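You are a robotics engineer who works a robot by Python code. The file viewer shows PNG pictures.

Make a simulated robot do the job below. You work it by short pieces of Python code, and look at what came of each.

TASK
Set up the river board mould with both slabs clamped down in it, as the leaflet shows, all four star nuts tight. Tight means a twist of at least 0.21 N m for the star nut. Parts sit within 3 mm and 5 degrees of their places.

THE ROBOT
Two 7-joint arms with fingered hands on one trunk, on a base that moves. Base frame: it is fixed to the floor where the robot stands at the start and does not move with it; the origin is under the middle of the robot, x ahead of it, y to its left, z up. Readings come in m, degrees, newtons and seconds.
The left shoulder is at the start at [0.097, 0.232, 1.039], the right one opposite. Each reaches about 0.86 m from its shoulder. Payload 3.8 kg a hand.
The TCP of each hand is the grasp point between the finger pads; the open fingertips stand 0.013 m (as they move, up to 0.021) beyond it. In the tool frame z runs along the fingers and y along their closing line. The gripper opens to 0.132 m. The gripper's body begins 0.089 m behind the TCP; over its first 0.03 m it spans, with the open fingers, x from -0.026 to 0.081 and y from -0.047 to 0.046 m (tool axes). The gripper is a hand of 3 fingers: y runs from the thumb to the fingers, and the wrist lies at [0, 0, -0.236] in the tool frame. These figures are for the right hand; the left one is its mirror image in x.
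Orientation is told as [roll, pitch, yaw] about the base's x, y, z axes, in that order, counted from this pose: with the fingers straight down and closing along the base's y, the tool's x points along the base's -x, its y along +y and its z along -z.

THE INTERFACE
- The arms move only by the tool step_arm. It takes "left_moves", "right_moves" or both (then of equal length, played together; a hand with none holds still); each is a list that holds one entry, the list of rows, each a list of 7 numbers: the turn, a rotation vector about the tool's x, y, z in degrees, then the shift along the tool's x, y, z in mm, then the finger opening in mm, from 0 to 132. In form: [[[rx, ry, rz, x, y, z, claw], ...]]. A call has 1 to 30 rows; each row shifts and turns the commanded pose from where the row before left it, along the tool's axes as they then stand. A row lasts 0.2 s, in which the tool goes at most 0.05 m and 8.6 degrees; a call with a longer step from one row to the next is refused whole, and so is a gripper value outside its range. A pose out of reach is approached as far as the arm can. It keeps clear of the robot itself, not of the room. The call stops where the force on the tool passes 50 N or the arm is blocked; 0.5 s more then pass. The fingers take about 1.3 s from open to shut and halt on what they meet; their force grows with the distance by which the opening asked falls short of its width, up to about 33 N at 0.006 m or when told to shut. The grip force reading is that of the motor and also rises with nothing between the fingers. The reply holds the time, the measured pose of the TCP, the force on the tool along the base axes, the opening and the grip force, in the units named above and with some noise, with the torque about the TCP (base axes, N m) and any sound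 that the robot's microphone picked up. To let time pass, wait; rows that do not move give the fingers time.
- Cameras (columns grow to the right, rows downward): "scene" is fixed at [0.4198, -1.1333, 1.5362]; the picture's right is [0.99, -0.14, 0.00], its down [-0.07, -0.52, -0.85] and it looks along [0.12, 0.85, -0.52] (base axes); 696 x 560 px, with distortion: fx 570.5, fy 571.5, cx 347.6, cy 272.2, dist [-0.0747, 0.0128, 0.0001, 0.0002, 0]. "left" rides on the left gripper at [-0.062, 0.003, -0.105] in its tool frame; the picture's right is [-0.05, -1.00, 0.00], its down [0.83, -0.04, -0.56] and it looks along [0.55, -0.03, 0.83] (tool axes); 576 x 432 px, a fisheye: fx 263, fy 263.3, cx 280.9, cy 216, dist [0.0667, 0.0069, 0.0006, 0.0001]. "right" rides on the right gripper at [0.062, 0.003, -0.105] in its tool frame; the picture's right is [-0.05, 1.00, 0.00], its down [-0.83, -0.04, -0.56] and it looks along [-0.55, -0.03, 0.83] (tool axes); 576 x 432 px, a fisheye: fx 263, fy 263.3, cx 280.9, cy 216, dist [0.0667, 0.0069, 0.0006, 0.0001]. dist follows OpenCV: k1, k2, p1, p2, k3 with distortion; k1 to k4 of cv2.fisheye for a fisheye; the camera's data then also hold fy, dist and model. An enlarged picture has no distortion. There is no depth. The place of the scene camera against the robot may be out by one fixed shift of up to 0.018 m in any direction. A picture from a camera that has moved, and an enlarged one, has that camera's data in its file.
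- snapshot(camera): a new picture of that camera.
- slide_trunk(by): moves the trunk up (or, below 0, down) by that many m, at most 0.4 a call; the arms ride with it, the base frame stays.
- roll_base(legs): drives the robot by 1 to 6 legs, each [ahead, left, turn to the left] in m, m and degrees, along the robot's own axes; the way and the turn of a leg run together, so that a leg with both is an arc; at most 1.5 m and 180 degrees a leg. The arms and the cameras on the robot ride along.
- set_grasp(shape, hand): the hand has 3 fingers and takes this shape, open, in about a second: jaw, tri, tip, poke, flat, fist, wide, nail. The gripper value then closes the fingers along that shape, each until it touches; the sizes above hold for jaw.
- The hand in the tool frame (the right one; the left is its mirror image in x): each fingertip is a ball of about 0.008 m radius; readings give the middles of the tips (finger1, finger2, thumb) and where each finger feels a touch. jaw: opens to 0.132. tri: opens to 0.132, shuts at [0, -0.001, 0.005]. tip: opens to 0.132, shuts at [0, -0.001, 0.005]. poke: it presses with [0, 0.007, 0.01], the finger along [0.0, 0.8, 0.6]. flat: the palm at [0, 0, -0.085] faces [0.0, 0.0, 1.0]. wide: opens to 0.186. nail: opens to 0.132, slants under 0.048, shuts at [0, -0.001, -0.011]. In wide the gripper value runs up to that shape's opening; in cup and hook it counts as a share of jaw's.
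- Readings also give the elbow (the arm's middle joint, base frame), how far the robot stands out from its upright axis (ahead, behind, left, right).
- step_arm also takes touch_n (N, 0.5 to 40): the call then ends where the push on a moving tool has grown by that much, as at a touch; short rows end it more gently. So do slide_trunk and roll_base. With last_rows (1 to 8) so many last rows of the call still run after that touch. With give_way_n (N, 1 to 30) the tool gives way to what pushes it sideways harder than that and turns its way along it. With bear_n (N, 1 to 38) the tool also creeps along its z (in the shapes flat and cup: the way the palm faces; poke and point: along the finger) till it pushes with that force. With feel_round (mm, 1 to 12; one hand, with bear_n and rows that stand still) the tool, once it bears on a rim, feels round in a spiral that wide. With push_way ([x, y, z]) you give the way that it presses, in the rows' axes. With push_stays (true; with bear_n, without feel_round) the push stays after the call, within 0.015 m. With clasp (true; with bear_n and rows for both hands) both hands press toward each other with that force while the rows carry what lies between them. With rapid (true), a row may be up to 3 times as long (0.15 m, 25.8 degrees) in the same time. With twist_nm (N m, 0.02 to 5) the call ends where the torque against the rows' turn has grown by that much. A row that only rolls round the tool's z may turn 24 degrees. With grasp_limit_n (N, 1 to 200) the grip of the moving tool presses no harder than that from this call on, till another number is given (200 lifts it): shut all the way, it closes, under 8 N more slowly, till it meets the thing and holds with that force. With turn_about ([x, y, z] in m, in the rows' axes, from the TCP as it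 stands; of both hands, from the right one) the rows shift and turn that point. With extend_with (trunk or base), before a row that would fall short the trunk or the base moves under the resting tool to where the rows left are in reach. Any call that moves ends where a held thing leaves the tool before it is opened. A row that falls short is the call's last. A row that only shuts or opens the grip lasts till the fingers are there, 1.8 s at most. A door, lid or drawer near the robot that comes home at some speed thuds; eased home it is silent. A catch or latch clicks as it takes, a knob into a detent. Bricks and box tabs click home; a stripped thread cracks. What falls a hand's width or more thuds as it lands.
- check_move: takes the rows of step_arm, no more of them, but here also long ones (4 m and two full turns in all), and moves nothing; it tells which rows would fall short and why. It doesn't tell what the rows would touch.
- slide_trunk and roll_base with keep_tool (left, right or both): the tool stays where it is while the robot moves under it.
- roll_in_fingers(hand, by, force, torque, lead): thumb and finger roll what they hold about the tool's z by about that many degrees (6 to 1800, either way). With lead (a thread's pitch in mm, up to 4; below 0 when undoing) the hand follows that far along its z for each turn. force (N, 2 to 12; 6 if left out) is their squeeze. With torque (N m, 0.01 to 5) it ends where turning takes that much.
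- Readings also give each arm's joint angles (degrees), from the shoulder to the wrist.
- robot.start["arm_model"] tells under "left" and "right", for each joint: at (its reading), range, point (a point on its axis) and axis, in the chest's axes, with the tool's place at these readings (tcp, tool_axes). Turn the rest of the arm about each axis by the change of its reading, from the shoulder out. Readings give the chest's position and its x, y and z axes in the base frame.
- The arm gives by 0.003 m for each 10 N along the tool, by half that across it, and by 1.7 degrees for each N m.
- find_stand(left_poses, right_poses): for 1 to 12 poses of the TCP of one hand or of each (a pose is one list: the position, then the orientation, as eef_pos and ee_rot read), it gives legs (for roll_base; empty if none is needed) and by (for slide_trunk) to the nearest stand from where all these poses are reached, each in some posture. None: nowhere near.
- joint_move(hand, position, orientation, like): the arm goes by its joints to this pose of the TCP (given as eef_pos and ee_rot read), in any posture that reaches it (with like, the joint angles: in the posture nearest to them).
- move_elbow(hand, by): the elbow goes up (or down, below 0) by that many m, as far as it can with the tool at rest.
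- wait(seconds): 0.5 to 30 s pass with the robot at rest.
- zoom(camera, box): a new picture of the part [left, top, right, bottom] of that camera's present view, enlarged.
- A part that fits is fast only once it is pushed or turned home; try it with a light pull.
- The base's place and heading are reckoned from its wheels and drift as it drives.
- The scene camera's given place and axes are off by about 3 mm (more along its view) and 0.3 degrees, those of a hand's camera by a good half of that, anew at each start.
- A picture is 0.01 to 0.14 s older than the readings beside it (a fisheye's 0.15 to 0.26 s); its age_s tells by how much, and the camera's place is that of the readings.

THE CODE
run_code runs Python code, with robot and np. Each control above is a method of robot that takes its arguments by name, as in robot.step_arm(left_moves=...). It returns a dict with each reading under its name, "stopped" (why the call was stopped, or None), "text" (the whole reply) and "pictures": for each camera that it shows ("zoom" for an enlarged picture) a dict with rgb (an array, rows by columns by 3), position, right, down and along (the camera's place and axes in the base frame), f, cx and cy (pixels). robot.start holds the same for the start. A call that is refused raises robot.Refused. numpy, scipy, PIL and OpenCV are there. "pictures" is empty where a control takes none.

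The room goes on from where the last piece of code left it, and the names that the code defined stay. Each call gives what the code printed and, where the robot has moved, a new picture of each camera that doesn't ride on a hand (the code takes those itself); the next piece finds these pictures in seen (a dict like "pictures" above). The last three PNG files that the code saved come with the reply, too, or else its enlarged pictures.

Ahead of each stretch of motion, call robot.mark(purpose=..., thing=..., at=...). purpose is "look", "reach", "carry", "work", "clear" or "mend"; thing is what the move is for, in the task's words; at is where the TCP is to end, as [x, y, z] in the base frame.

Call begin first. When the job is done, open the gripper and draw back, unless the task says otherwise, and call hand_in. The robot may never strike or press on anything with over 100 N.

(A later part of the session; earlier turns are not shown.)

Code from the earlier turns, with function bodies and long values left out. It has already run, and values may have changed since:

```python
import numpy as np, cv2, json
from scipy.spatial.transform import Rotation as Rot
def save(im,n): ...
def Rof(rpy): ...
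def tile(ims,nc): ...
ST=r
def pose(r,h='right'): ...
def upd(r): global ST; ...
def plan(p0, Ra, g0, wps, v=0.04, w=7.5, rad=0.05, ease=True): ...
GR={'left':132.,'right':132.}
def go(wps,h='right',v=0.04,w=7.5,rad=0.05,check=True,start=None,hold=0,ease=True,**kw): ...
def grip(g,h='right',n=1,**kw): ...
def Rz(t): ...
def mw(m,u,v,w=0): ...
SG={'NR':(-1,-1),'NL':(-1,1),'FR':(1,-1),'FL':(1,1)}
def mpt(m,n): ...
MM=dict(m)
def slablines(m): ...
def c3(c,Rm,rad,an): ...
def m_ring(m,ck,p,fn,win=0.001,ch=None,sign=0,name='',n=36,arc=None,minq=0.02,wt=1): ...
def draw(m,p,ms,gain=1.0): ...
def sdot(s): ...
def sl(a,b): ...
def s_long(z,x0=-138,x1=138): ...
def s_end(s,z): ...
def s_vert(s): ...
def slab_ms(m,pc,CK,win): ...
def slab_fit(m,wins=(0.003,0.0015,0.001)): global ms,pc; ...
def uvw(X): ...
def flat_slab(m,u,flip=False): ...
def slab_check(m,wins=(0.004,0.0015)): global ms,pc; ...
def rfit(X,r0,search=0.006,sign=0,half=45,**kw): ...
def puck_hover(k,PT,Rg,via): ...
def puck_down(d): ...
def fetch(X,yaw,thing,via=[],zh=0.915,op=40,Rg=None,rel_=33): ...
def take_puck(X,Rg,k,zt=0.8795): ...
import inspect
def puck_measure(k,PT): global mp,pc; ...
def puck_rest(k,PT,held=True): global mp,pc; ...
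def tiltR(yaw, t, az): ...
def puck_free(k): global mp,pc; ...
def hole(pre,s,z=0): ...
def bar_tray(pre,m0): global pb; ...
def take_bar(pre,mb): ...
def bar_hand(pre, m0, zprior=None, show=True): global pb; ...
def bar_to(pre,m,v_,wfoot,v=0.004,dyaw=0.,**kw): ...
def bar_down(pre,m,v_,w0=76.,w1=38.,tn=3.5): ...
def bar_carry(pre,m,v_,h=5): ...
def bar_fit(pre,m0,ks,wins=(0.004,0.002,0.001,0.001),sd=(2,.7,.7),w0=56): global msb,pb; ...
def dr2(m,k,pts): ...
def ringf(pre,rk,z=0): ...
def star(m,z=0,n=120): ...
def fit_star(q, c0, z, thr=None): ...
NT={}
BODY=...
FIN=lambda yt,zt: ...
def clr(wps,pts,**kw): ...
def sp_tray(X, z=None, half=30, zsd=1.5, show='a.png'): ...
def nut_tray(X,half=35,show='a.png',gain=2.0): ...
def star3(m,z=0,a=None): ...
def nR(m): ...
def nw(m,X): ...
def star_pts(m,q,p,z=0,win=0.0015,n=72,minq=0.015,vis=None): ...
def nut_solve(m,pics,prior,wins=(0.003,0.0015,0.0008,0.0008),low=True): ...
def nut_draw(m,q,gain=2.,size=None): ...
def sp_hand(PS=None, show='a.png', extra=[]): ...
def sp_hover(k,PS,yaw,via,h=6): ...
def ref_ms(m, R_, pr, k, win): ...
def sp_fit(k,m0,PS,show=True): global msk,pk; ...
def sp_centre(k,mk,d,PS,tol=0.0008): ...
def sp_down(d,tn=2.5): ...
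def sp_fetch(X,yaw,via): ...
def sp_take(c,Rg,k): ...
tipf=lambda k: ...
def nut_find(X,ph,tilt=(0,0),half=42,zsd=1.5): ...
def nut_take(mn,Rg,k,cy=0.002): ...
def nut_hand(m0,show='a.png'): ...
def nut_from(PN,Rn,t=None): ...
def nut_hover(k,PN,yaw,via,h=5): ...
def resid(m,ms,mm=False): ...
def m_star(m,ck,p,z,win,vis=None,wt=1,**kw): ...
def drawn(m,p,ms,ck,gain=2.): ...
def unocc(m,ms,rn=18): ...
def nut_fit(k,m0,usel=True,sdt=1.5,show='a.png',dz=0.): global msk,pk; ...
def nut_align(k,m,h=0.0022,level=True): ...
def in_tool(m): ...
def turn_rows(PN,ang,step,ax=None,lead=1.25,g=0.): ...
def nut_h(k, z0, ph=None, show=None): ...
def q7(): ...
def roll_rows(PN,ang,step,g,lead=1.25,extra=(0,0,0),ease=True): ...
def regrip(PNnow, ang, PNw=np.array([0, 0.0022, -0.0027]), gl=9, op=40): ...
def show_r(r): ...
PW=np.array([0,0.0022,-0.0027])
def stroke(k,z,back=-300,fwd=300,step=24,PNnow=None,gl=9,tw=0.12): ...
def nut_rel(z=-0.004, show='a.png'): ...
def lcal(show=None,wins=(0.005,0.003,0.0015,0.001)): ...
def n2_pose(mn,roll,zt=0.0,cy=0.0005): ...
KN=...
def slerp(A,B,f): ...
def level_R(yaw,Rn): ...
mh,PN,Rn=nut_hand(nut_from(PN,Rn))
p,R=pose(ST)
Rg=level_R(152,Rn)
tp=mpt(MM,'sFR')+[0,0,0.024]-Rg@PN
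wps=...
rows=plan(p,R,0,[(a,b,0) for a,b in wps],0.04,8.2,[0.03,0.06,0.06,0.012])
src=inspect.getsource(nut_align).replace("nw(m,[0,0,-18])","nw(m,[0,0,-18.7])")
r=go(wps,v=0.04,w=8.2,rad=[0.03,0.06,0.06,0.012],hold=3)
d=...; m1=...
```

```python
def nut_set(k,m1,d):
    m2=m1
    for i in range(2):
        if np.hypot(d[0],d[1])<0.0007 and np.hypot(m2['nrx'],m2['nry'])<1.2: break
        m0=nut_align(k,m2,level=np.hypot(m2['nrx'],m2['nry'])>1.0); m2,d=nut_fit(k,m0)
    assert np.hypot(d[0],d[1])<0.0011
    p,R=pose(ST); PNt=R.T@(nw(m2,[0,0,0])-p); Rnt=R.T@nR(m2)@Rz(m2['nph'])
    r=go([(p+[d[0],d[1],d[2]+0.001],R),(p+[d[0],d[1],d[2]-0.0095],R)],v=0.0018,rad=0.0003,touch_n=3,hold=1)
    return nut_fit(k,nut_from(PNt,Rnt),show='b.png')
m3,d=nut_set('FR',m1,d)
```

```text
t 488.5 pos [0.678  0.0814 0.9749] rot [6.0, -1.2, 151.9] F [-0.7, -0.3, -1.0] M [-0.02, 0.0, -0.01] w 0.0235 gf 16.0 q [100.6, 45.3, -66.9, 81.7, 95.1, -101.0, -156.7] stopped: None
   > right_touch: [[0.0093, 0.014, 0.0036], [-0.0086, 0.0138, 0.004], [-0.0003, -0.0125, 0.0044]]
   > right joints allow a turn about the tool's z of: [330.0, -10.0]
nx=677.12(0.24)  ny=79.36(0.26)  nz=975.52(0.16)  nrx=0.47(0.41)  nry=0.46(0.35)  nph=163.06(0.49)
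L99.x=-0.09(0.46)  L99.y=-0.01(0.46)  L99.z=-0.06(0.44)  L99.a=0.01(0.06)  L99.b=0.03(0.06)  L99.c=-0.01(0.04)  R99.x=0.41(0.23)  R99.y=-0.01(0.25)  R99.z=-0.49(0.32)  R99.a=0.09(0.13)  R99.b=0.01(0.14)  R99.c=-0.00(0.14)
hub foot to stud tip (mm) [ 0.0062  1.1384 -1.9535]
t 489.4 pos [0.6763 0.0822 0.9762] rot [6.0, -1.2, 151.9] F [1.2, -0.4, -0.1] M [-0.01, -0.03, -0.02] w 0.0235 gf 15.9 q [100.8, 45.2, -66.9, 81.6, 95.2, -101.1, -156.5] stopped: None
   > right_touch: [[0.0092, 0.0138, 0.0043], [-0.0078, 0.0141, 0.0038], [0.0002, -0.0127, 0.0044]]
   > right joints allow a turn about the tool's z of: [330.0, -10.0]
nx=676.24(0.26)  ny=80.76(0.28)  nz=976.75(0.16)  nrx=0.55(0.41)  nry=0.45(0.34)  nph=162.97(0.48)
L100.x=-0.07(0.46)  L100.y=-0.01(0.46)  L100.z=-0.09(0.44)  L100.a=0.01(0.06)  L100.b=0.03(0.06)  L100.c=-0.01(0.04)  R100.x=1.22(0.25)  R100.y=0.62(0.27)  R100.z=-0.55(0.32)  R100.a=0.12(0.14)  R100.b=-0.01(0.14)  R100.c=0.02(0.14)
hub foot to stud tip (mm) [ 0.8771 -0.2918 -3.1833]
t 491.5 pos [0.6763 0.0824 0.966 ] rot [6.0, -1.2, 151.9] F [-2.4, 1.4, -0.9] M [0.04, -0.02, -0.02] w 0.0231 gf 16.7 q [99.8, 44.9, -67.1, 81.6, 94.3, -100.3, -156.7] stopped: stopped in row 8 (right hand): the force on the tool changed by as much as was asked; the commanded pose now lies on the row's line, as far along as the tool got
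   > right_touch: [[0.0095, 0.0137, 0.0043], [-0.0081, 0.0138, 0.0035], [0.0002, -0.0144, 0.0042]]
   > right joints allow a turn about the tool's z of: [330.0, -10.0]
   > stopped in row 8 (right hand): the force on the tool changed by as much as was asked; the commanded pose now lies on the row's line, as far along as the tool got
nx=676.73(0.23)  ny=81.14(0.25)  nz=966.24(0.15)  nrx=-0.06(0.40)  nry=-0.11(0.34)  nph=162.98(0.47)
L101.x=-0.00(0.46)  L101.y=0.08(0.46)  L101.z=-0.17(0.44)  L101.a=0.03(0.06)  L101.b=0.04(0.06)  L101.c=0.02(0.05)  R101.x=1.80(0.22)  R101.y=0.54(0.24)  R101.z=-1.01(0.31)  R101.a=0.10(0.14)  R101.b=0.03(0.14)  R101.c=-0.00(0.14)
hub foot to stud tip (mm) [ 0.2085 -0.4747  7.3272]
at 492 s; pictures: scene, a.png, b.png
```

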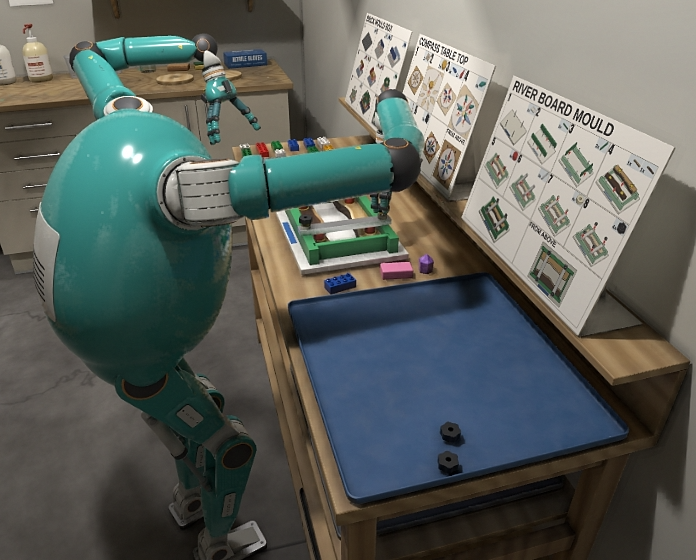

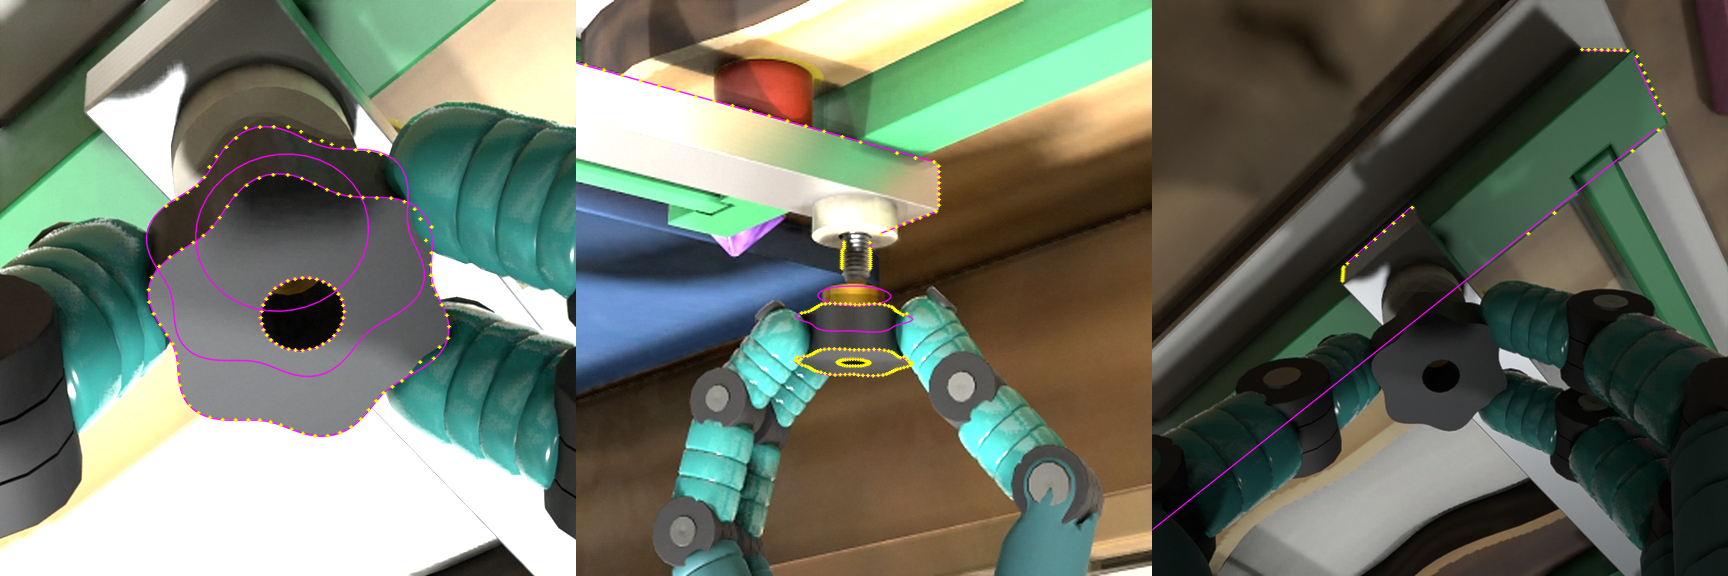

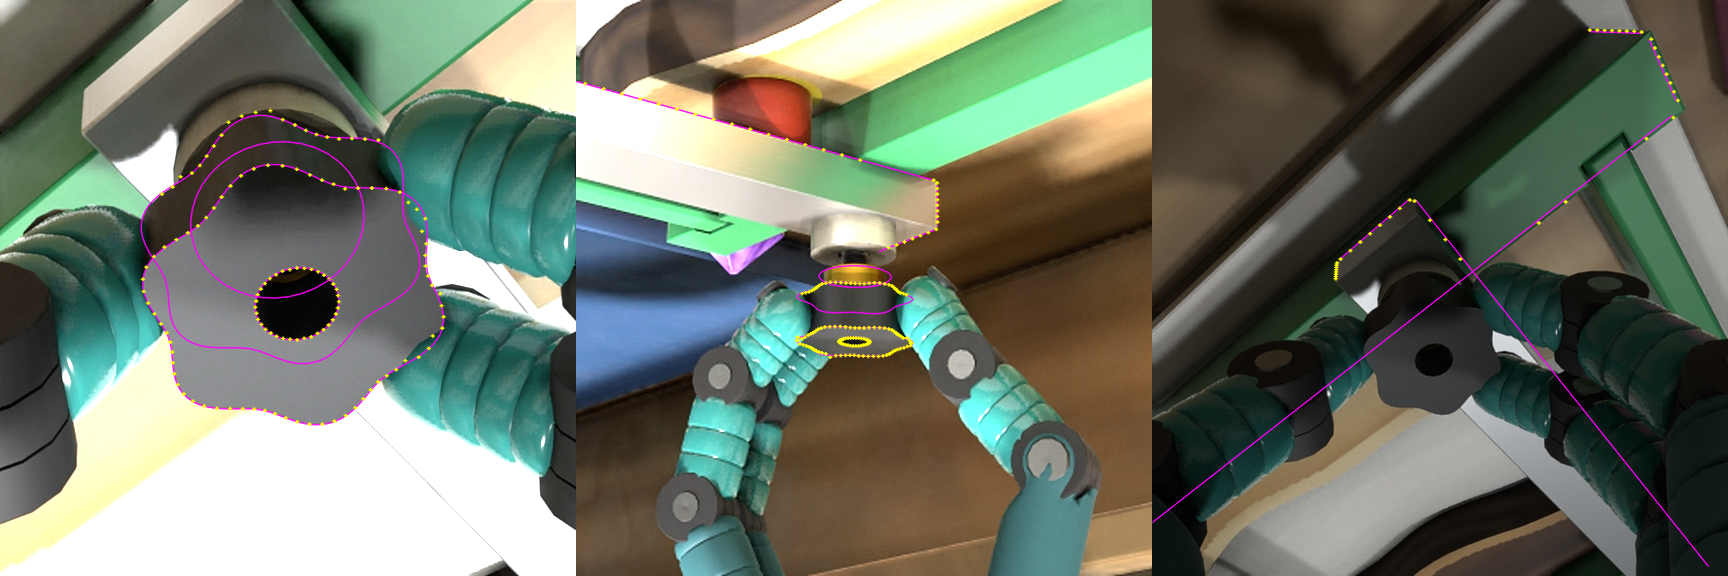

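```python
def nut_start(k,m3,ang):
    PN3,Rn3=in_tool(m3); ax=pose(ST)[1].T@np.array([0,0,-1.]); rows=turn_rows(PN3,ang,8.4,ax)
    robot.mark(purpose='work',thing='star nut',at=[float(x) for x in pose(ST)[0]])
    n=(len(rows)+1)//2
    for part in (rows[:n],rows[n:]):
        t=robot.check_move(right_moves=[part])['text']; assert t.startswith('every'),t
        r=upd(robot.step_arm(right_moves=[part],bear_n=3,twist_nm=0.15)); show_r(r)
        if r['stopped']: break
    return r,PN3,Rn3
r,PN3,Rn3=nut_start('FR',m3,315)
z,im=nut_h('FR',m3['nz']-1.1,m3['nph']-315,'b.png')
```

```text
t 495.7 [0.6768 0.0772 0.9648] F [0.6, 1.8, 3.1] M [0.02, -0.01, 0.03] w 0.0231 gf 15.5 q7 5.6  []
t 500.0 [0.6762 0.0827 0.964 ] F [-2.0, 1.1, 3.1] M [0.08, 0.02, 0.01] w 0.0223 gf 16.3 q7 161.2  []
FR top w 85.10  ph -149.3
at 500 s; pictures: scene, b.png
```

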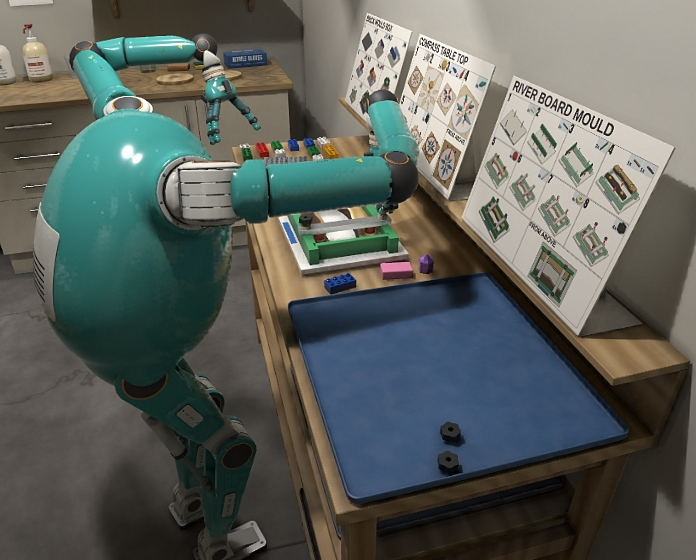

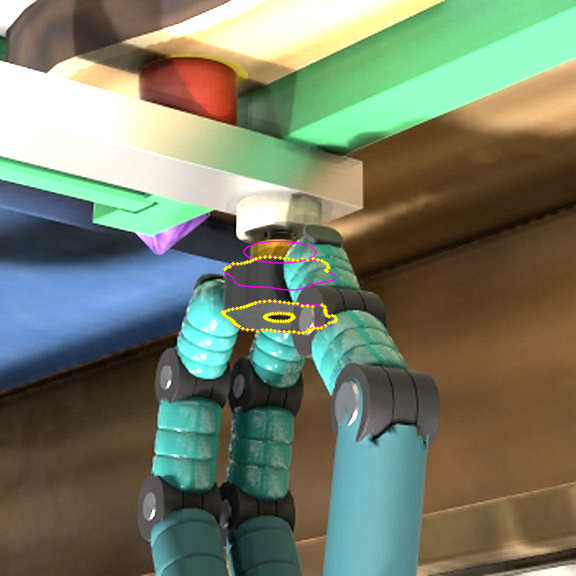

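```python
def unwind(PNnow,az,op=44,level=False,qmin=-160):
    rows=[[0.]*6+[float(op)]]
    if level:
        p,R=pose(ST); z=R[:,2]; ax=np.cross(z,[0,0,-1.]); v=R.T@(ax/np.linalg.norm(ax)*np.arccos(-z[2])); Rs=Rot.from_rotvec(v).as_matrix()
        rows.append([float(x) for x in np.r_[np.degrees(v),(PNnow-Rs@PNnow)*1000,op]])
    a0=(az-30)%60; ang=a0+60*np.ceil((qmin-q7()-a0)/60)
    n=int(np.ceil(abs(ang)/24+0.9)); w=np.ones(n)
    if n>=4: w[0]=0.6; w[-1]=0.5
    f=np.r_[0,np.cumsum(w)/w.sum()]
    for i in range(n):
        a=ang*(f[i+1]-f[i]); Rs=Rot.from_rotvec([0,0,a],degrees=True).as_matrix(); P0=PNnow+(PW-PNnow)*f[i]; P1=PNnow+(PW-PNnow)*f[i+1]
        rows.append([0.,0.,float(a)]+[float(x) for x in (P0-Rs@P1)*1000]+[float(op)])
    r=upd(robot.step_arm(right_moves=[rows])); GR['right']=op; show_r(r); return r
def shut_on(gl):
    PNx,az,ph,im=nut_rel(-0.0027,None); a=float(np.clip((az-30+30)%60-30,-8,8)); a=a if abs(a)>3 else 0.; s=(PNx-PW)*1000; s=s if np.linalg.norm(s)>0.8 else 0*s
    assert np.linalg.norm(s)<6
    rows=([[0.,0.,a]+[float(x) for x in s]+[38.]] if a or s.any() else [])+[[0.]*7]
    r=upd(robot.step_arm(right_moves=[rows],grasp_limit_n=gl)); GR['right']=0; show_r(r); return im
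def run(k,z,fwd,step=24,tw=0.12):
    a0=q7(); fwd=min(fwd,164-a0)
    r=upd(robot.step_arm(right_moves=[roll_rows(PW,fwd,step,0,ease=step>10)],twist_nm=tw)); show_r(r)
    z2,im=nut_h(k,z-1.25*(q7()-a0)/360,None); return r,z2,im
mh,PNx,Rnx=nut_hand(nut_from(PN3,Rn3),show=None); az=np.degrees(np.arctan2(Rnx[1,0],Rnx[0,0]))%60
unwind(PNx,az,level=True); i1=shut_on(9); r,z,i2=run('FR',z,300)
PNx,az,ph,i3=nut_rel(show=None); save(tile([i1,i2,i3],3),'b.png')
```

```text
nx=676.47(0.12)  ny=80.55(0.07)  nz=965.35(0.25)  nrx=-0.27(0.51)  nry=-0.27(0.40)  nph=-150.23(0.41)
in tool [-0.3935  2.2682 -1.1038] axis [-0.0241  0.1021 -0.9945] lobe az 47.32865824649838
t 504.3 [0.6785 0.0811 0.9617] F [-0.3, 0.2, -0.5] M [-0.04, -0.03, 0.02] w 0.0431 gf 0.0 q7 -121.9  []
nut in tool [-1.1  2.4 -3.3] lobe az 29.0 world ph 31.1
t 505.8 [0.678  0.0819 0.9625] F [1.4, -0.5, 0.9] M [0.01, -0.01, 0.01] w 0.0235 gf 9.1 q7 -121.5  []
t 508.8 [0.6752 0.0819 0.9607] F [1.9, -0.2, -0.3] M [0.0, 0.01, 0.05] w 0.0224 gf 9.1 q7 164.4  []
FR top w 84.44  ph 0.0
nut in tool [-0.5  2.8 -2.8] lobe az 27.7 world ph 46.5
at 509 s; pictures: scene, b.png
```

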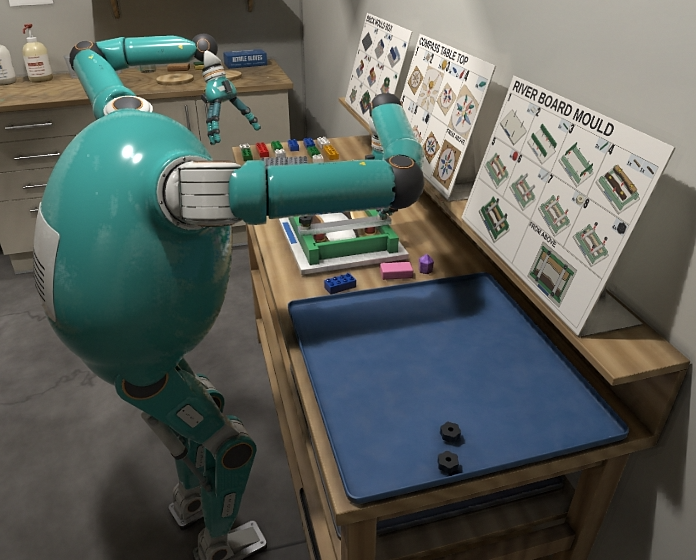

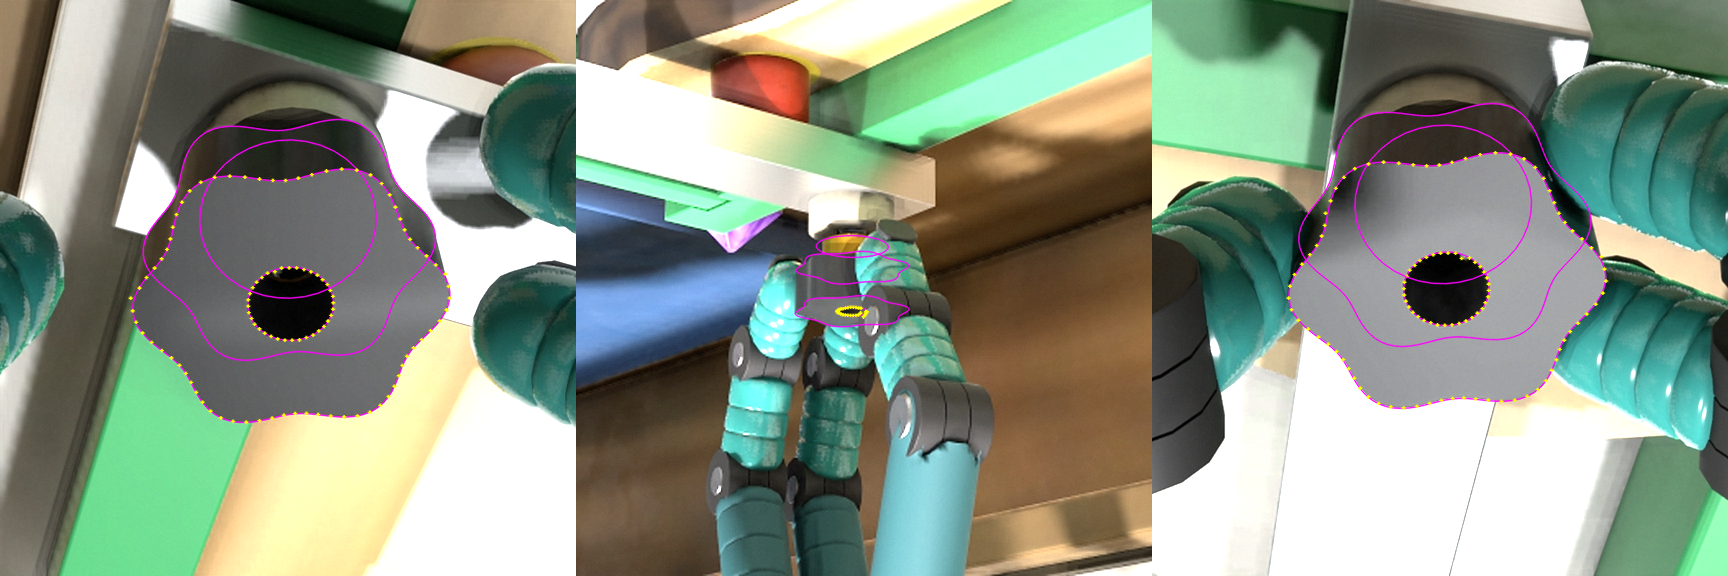

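```python
def run_down(k,turned,total=1480,nmax=5):
    ims=[]; z=960.95+1.25*(total-turned)/360
    for i in range(nmax):
        PNx,az,ph,i3=nut_rel(show=None); unwind(PNx,az); shut_on(10); a0=q7(); room=164-a0; left=total-turned
        fast=min(room,300,left-90)
        r=None
        if fast>30: r,z,im=run(k,z,fast)
        if (r is None or not r['stopped']) and left-90<min(room,300) and 164-q7()>10: r,z,im=run(k,z,200,step=8,tw=0.1)
        turned+=q7()-a0; ims.append(im); print('turned',turned)
        if r['stopped']: break
    save(tile(ims[-3:],3),'b.png'); return r,turned
r,turned=run_down('FR',601)
PNx,az,ph,i3=nut_rel()
```

```text
nut in tool [-0.5  2.8 -2.8] lobe az 27.7 world ph 46.5
t 513.0 [0.6762 0.0802 0.9607] F [1.0, 0.3, -0.2] M [0.01, 0.01, 0.02] w 0.0429 gf 0.1 q7 -138.1  []
nut in tool [-0.2  1.4 -3.7] lobe az 22.2 world ph 54.4
t 514.4 [0.6769 0.0827 0.9618] F [-0.7, -0.4, 0.9] M [0.01, -0.03, 0.03] w 0.0242 gf 10.4 q7 -146.2  []
t 517.6 [0.6749 0.0827 0.9598] F [0.4, -0.9, 2.0] M [0.0, -0.02, 0.03] w 0.0234 gf 10.0 q7 154.5  []
FR top w 83.13  ph 0.0
turned 901.7
nut in tool [-0.2  2.6 -2.7] lobe az 38.3 world ph 46.1
t 521.9 [0.6777 0.0828 0.9615] F [0.3, -0.7, 1.2] M [0.03, -0.01, 0.0] w 0.0444 gf 0.2 q7 -137.5  []
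nut in tool [ 0.5  2.5 -2.3] lobe az 28.7 world ph 47.2
t 523.6 [0.676  0.0823 0.9605] F [-1.4, 0.1, 0.4] M [-0.01, -0.03, 0.0] w 0.0252 gf 7.1 q7 -137.5  []
t 527.0 [0.6748 0.0823 0.9608] F [0.3, -3.0, 0.2] M [-0.03, 0.01, 0.02] w 0.0229 gf 10.1 q7 163.1  []
FR top w 81.85  ph 0.0
turned 1202.3000000000002
nut in tool [ 1.   2.7 -2. ] lobe az 26.3 world ph 49.5
t 531.2 [0.6774 0.0817 0.9592] F [-0.3, -0.6, -0.2] M [0.0, 0.0, 0.01] w 0.0433 gf 0.1 q7 -141.6  []
nut in tool [ 0.   1.6 -3.5] lobe az 23.4 world ph 56.6
t 532.8 [0.678  0.0832 0.959 ] F [-2.1, 0.7, 0.0] M [-0.05, -0.02, 0.01] w 0.0247 gf 9.9 q7 -148.2  []
t 535.1 [0.6756 0.0772 0.9579] F [0.4, 0.1, -0.5] M [0.0, 0.0, 0.01] w 0.0229 gf 9.7 q7 40.4  []
FR top w 81.55  ph 0.0
t 538.9 [0.6751 0.0827 0.9583] F [-0.5, -1.2, 0.9] M [-0.01, -0.01, 0.05] w 0.0226 gf 9.7 q7 151.1 stopped in row 15 (right hand): the torque grew by the amount asked; the commanded pose is now the measured one []
FR top w 80.87  ph 0.0
turned 1501.6000000000001
nut in tool [-0.1  2.3 -2.9] lobe az 35.6 world ph 51.9
at 539 s; pictures: scene, b.png, a.png
```

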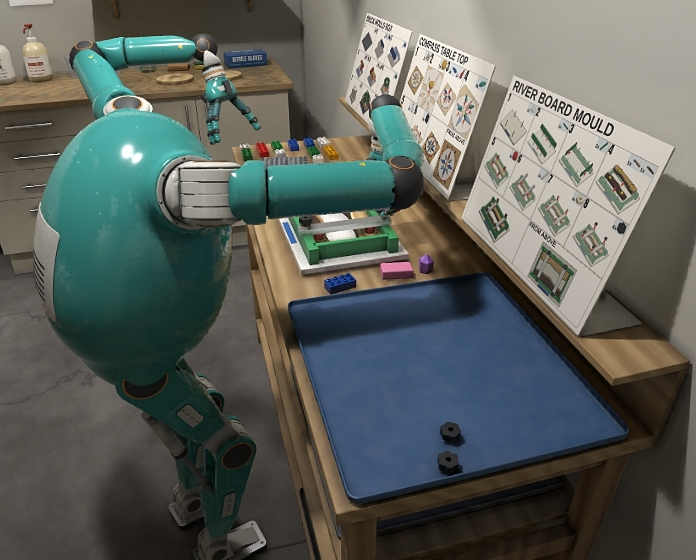

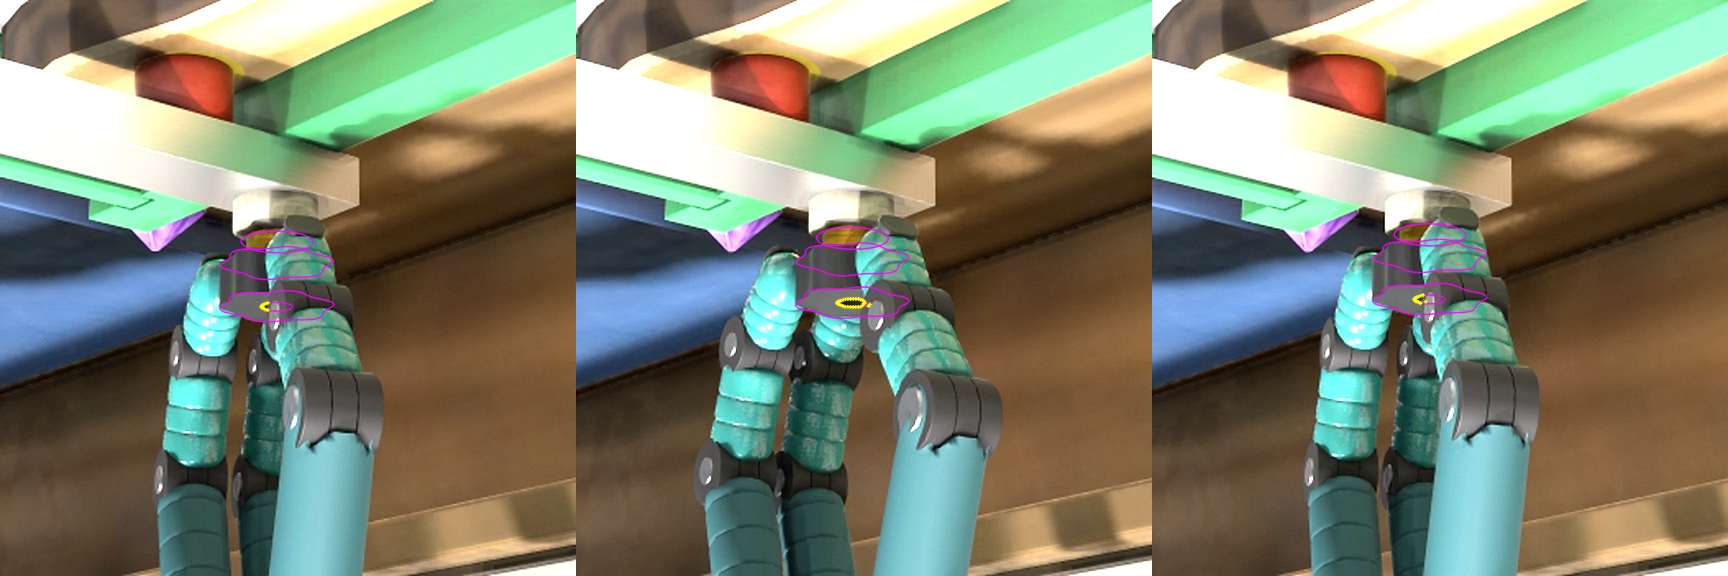

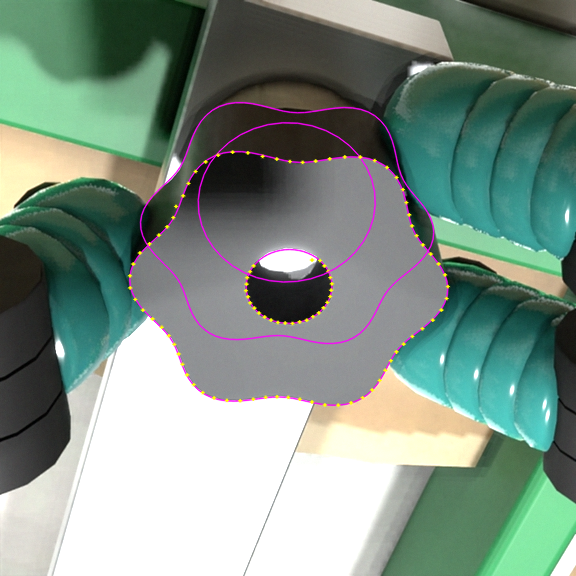

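```python
def tighten(target=0.33,amax=40,gl=30,step=1.3,squeeze=True):
    if squeeze: r=upd(robot.step_arm(right_moves=[[[0.]*7]],grasp_limit_n=gl)); show_r(r)
    PNx,az,ph0,im=nut_rel(show=None); a0=q7(); m0=ST['right_moment'][2]; ang=min(amax,169.5-a0,step*28)
    r=upd(robot.step_arm(right_moves=[roll_rows(PNx*[1,1,0],ang,step,0,lead=0,ease=False)+[[0.]*7]*2],twist_nm=max(0.05,target-m0))); show_r(r)
    PNx,az,ph1,im=nut_rel(); t=pose(ST); o=t[1]@PNx; F=np.array(r['right_force'])
    print('hand turned %.1f, nut %.1f, twist now %.2f'%(q7()-a0,(ph0-ph1+30)%60-30,r['right_moment'][2]-(o[0]*F[1]-o[1]*F[0]))); return r
r=tighten()
```

```text
t 540.2 [0.6748 0.0827 0.958 ] F [-3.0, 0.1, -0.3] M [-0.03, 0.03, 0.12] w 0.023 gf 30.2 q7 151.0  []
nut in tool [ 0.   2.6 -3.4] lobe az 35.9 world ph 51.8
t 544.1 [0.6755 0.0832 0.9582] F [-2.4, -0.6, 0.3] M [-0.07, 0.02, 0.24] w 0.023 gf 30.0 q7 168.8  []
nut in tool [-0.1  2.6 -3. ] lobe az 33.9 world ph 35.8
hand turned 17.8, nut 16.0, twist now 0.25
at 544 s; pictures: scene, a.png
```

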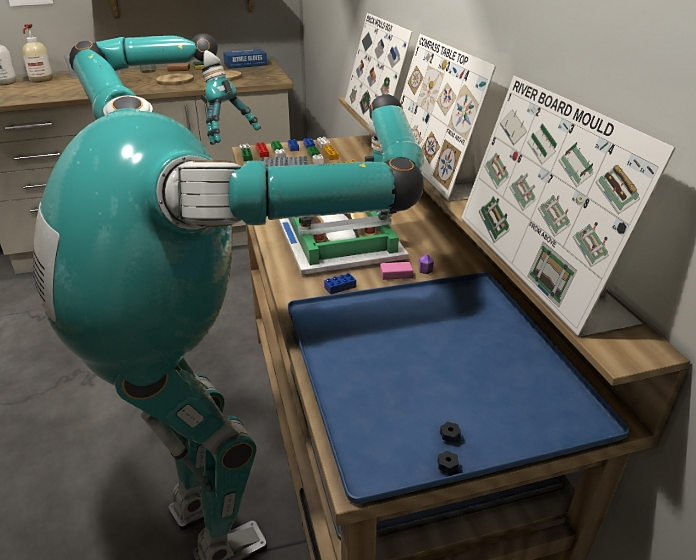

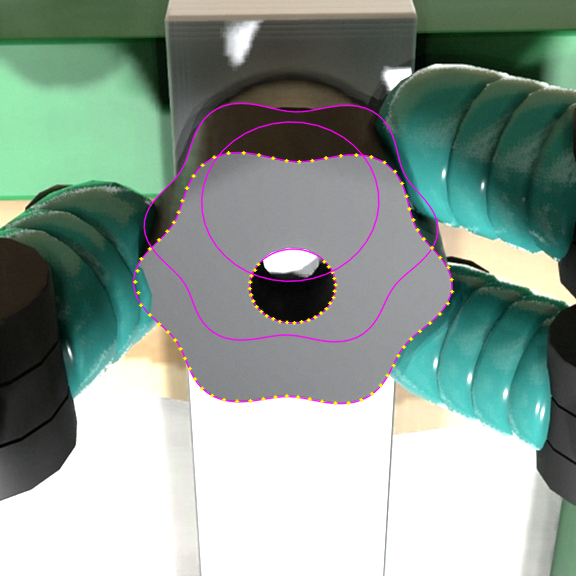

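```python
PNx,az,ph,i3=nut_rel(show=None); unwind(PNx,az,qmin=20); shut_on(30)
r=tighten(0.34,amax=20,squeeze=False)
```

```text
nut in tool [-0.1  2.6 -2.9] lobe az 33.9 world ph 35.8
t 547.0 [0.6752 0.0794 0.9592] F [-0.5, -0.3, 0.2] M [-0.01, 0.0, -0.01] w 0.0444 gf 0.0 q7 53.6  []
nut in tool [ 0.8  1.6 -1.8] lobe az 28.4 world ph 36.6
t 548.4 [0.6746 0.0781 0.9572] F [0.2, 0.4, 0.0] M [-0.01, -0.02, -0.03] w 0.024 gf 21.4 q7 54.0  []
nut in tool [ 0.2  2.2 -3. ] lobe az 28.3 world ph 36.6
t 553.3 [0.6729 0.0791 0.957 ] F [-0.8, 3.8, -0.4] M [0.01, -0.03, 0.28] w 0.0231 gf 30.0 q7 73.5  []
nut in tool [-0.4  2.7 -3.9] lobe az 16.2 world ph 29.2
hand turned 19.5, nut 7.4, twist now 0.27
at 553 s; pictures: scene, a.png
```

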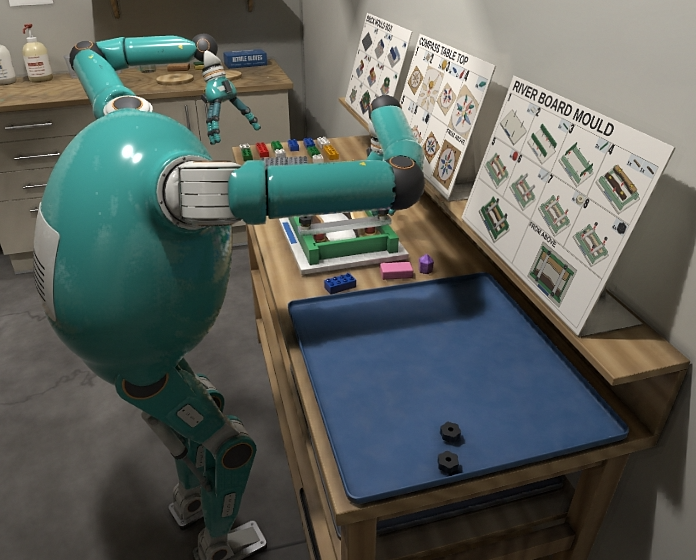

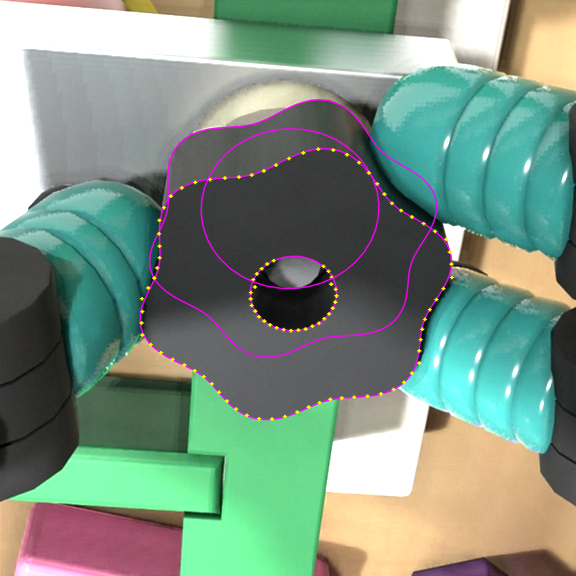

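```python
PNx,az,ph0,im=nut_rel(show=None); a0=q7()
r=upd(robot.step_arm(right_moves=[roll_rows(PNx*[1,1,0],10,2.0,0,lead=0,ease=False)+[[0.]*7]],twist_nm=0.1,grasp_limit_n=200)); show_r(r)
PNx,az,ph1,im=nut_rel(); print(q7()-a0,(ph0-ph1+30)%60-30)
```

```text
nut in tool [-0.4  2.7 -3.9] lobe az 16.1 world ph 29.3
t 554.7 [0.6739 0.0798 0.9562] F [0.1, 2.9, 0.4] M [0.0, 0.0, 0.36] w 0.0231 gf 32.7 q7 83.5  []
nut in tool [-0.5  2.6 -3.9] lobe az 14.4 world ph 21.0
10.0 8.311317662468682
at 555 s; pictures: scene, a.png
```

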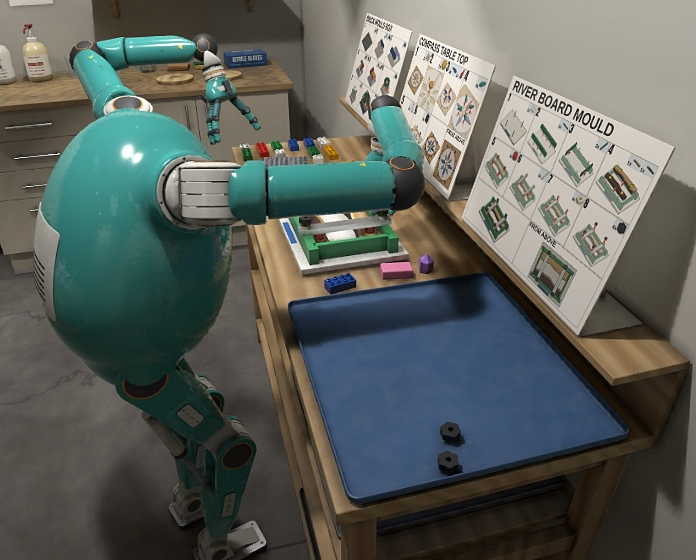

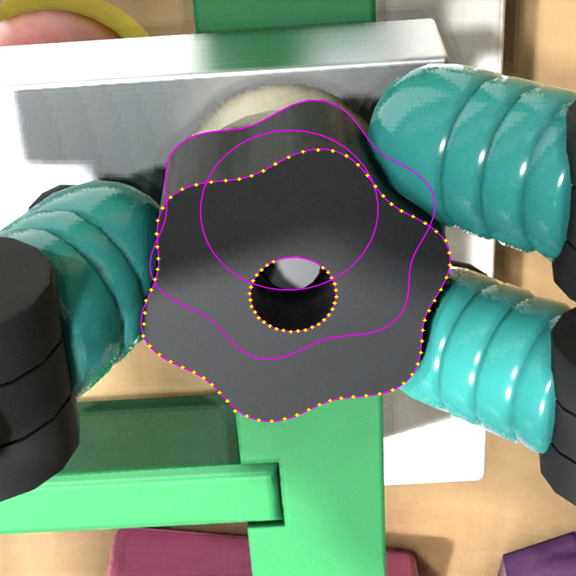

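```python
def goto_nut(k,yaw,bias=(0,0,0)):
    p,R=pose(ST); robot.mark(purpose='clear',thing='star nut',at=[float(p[0]),float(p[1]),0.99]); grip(44); p,R=pose(ST)
    Rg=Rof([0,0,yaw]); tp=mw(MM,SG[k][0]*95,SG[k][1]*90,81)+bias-Rg@PW
    robot.mark(purpose='reach',thing='star nut',at=[float(x) for x in tp])
    r=go([((p[0],p[1],0.992),R,46),(np.r_[tp[:2],0.992],Rg,46),(tp,Rg,46)],v=0.03,rad=[0.012,0.012],hold=1)
    robot.mark(purpose='work',thing='star nut',at=[float(x) for x in tp]); return r
def tighten(target=0.34,amax=44,step=1.6):
    PNx,az,ph0,im=nut_rel(show=None); a0=q7(); m0=ST['right_moment'][2]; ang=min(amax,169.5-a0,step*28)
    r=upd(robot.step_arm(right_moves=[[[0.]*7]+roll_rows(PNx*[1,1,0],ang,step,0,lead=0,ease=False)+[[0.]*7]],twist_nm=max(0.05,target-m0),grasp_limit_n=200)); show_r(r)
    PNx,az,ph1,im=nut_rel(); t=pose(ST); o=t[1]@PNx; F=np.array(r['right_force'])
    print('hand turned %.1f, nut %.1f, twist now %.2f'%(q7()-a0,(ph0-ph1+15)%60-15,r['right_moment'][2]-(o[0]*F[1]-o[1]*F[0]))); return r
r=goto_nut('NR',-21.5)
if r: shut_on(200); r=tighten(0.37)
```

```text
t 556.4 pos [0.6738 0.0788 0.9578] rot [0.0, 0.2, -85.1] F [0.5, -0.2, 0.3] M [0.0, 0.0, -0.02] w 0.0448 gf 0.0 q [92.7, 46.9, -59.1, 90.3, 86.6, -99.5, 84.0] stopped: None
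   > right joints allow a turn about the tool's z of: [90.0, -250.0]
   tips [[0.0111, 0.0297, 0.0054], [-0.0125, 0.0287, 0.005], [-0.0003, -0.0312, 0.0037]]
t 559.4 pos [0.4873 0.0548 0.9569] rot [-0.1, 0.0, -21.4] F [0.7, -0.3, 0.8] M [0.03, 0.01, -0.02] w 0.0458 gf 0.1 q [95.4, 45.2, -62.0, 124.8, 93.0, -98.0, 57.9] stopped: None
   > right joints allow a turn about the tool's z of: [110.0, -230.0]
nut in tool [ 0.  -0.5 -0.2] lobe az 29.1 world ph 9.5
t 561.2 [0.4878 0.0516 0.9557] F [1.0, 1.8, 0.0] M [0.07, -0.03, 0.04] w 0.0235 gf 23.1 q7 57.9  []
nut in tool [ 1.   2.7 -6. ] lobe az 29.1 world ph 9.5
t 567.0 [0.4856 0.0518 0.9547] F [-0.6, 1.2, -0.5] M [0.06, -0.05, 0.25] w 0.0234 gf 33.3 q7 84.9 stopped in row 20 (right hand): the torque grew by the amount asked; the commanded pose is now the measured one []
nut in tool [-0.4  2.7 -5.8] lobe az 15.2 world ph 56.3
hand turned 27.0, nut 13.2, twist now 0.25
at 567 s; pictures: scene, a.png
```

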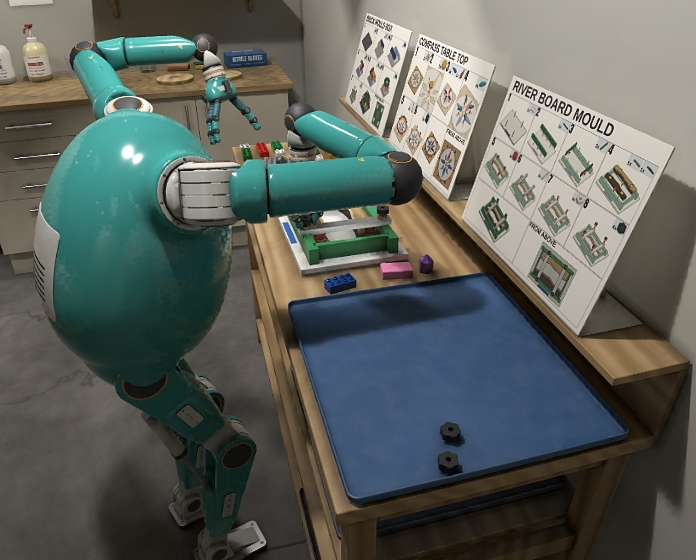

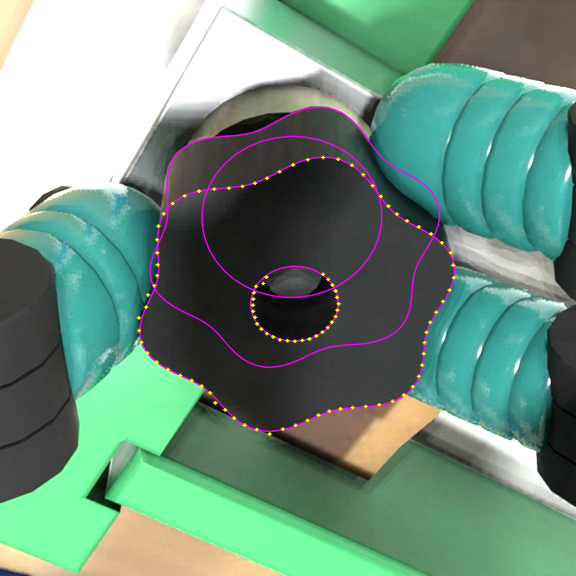

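```python
def nut_fetch(X,ph,yaw,via):
    p,R=pose(ST); robot.mark(purpose='clear',thing='star nut',at=[float(p[0]),float(p[1]),0.99]); grip(44); p,R=pose(ST)
    Rg=Rof([0,0,yaw]); robot.mark(purpose='reach',thing='star nut',at=[float(X[0]),float(X[1]),0.881])
    r=go([((p[0],p[1],0.992),R,45)]+[(a,b,45) for a,b in via]+[((X[0],X[1],0.95),Rg,45),((X[0],X[1],0.912),Rg,45)],v=0.045,w=8.,rad=[0.015]+[0.07]*len(via)+[0.025],hold=2)
    return r and nut_find(X,ph)
X=NT['n3'][0]+[-0.003,-0.002,0.0007]
mn=nut_fetch(X,NT['n3'][1],61.7,[((0.66,-0.22,0.99),Rof([0,0,15]))])
if mn:
    lcal(); z,i1=nut_h('NR',960.9,56.); z,i2=nut_h('FR',960.9,21.); save(tile([i1,i2],2),'b.png')
```

```text
t 568.2 pos [0.4854 0.0513 0.9548] rot [-0.4, 0.0, -49.0] F [-0.5, 0.5, 0.0] M [0.02, -0.01, 0.0] w 0.0429 gf 0.0 q [95.1, 45.4, -62.3, 125.1, 93.0, -97.4, 85.4] stopped: None
   > right joints allow a turn about the tool's z of: [80.0, -250.0]
   tips [[0.0116, 0.0298, 0.0051], [-0.0121, 0.03, 0.0052], [-0.0002, -0.0316, 0.0037]]
t 572.5 pos [ 0.658  -0.5551  0.9102] rot [0.2, -0.1, 61.7] F [-0.7, -0.3, -1.0] M [0.02, 0.02, 0.03] w 0.0441 gf 0.1 q [63.4, 128.5, -90.9, 94.1, 124.3, -56.3, -155.1] stopped: None
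   > right joints allow a turn about the tool's z of: [350.0, -20.0]
nx=655.35(0.08)  ny=-555.19(0.13)  nz=881.84(0.34)  nrx=-0.08(0.28)  nry=0.05(0.28)  nph=-28.51(0.43)
left camera moved [-0.13  0.05  0.09  0.04 -0.03  0.01]
NR top w 80.92  ph 57.4
FR top w 81.20  ph 21.7
at 573 s; pictures: scene, a.png, b.png
```

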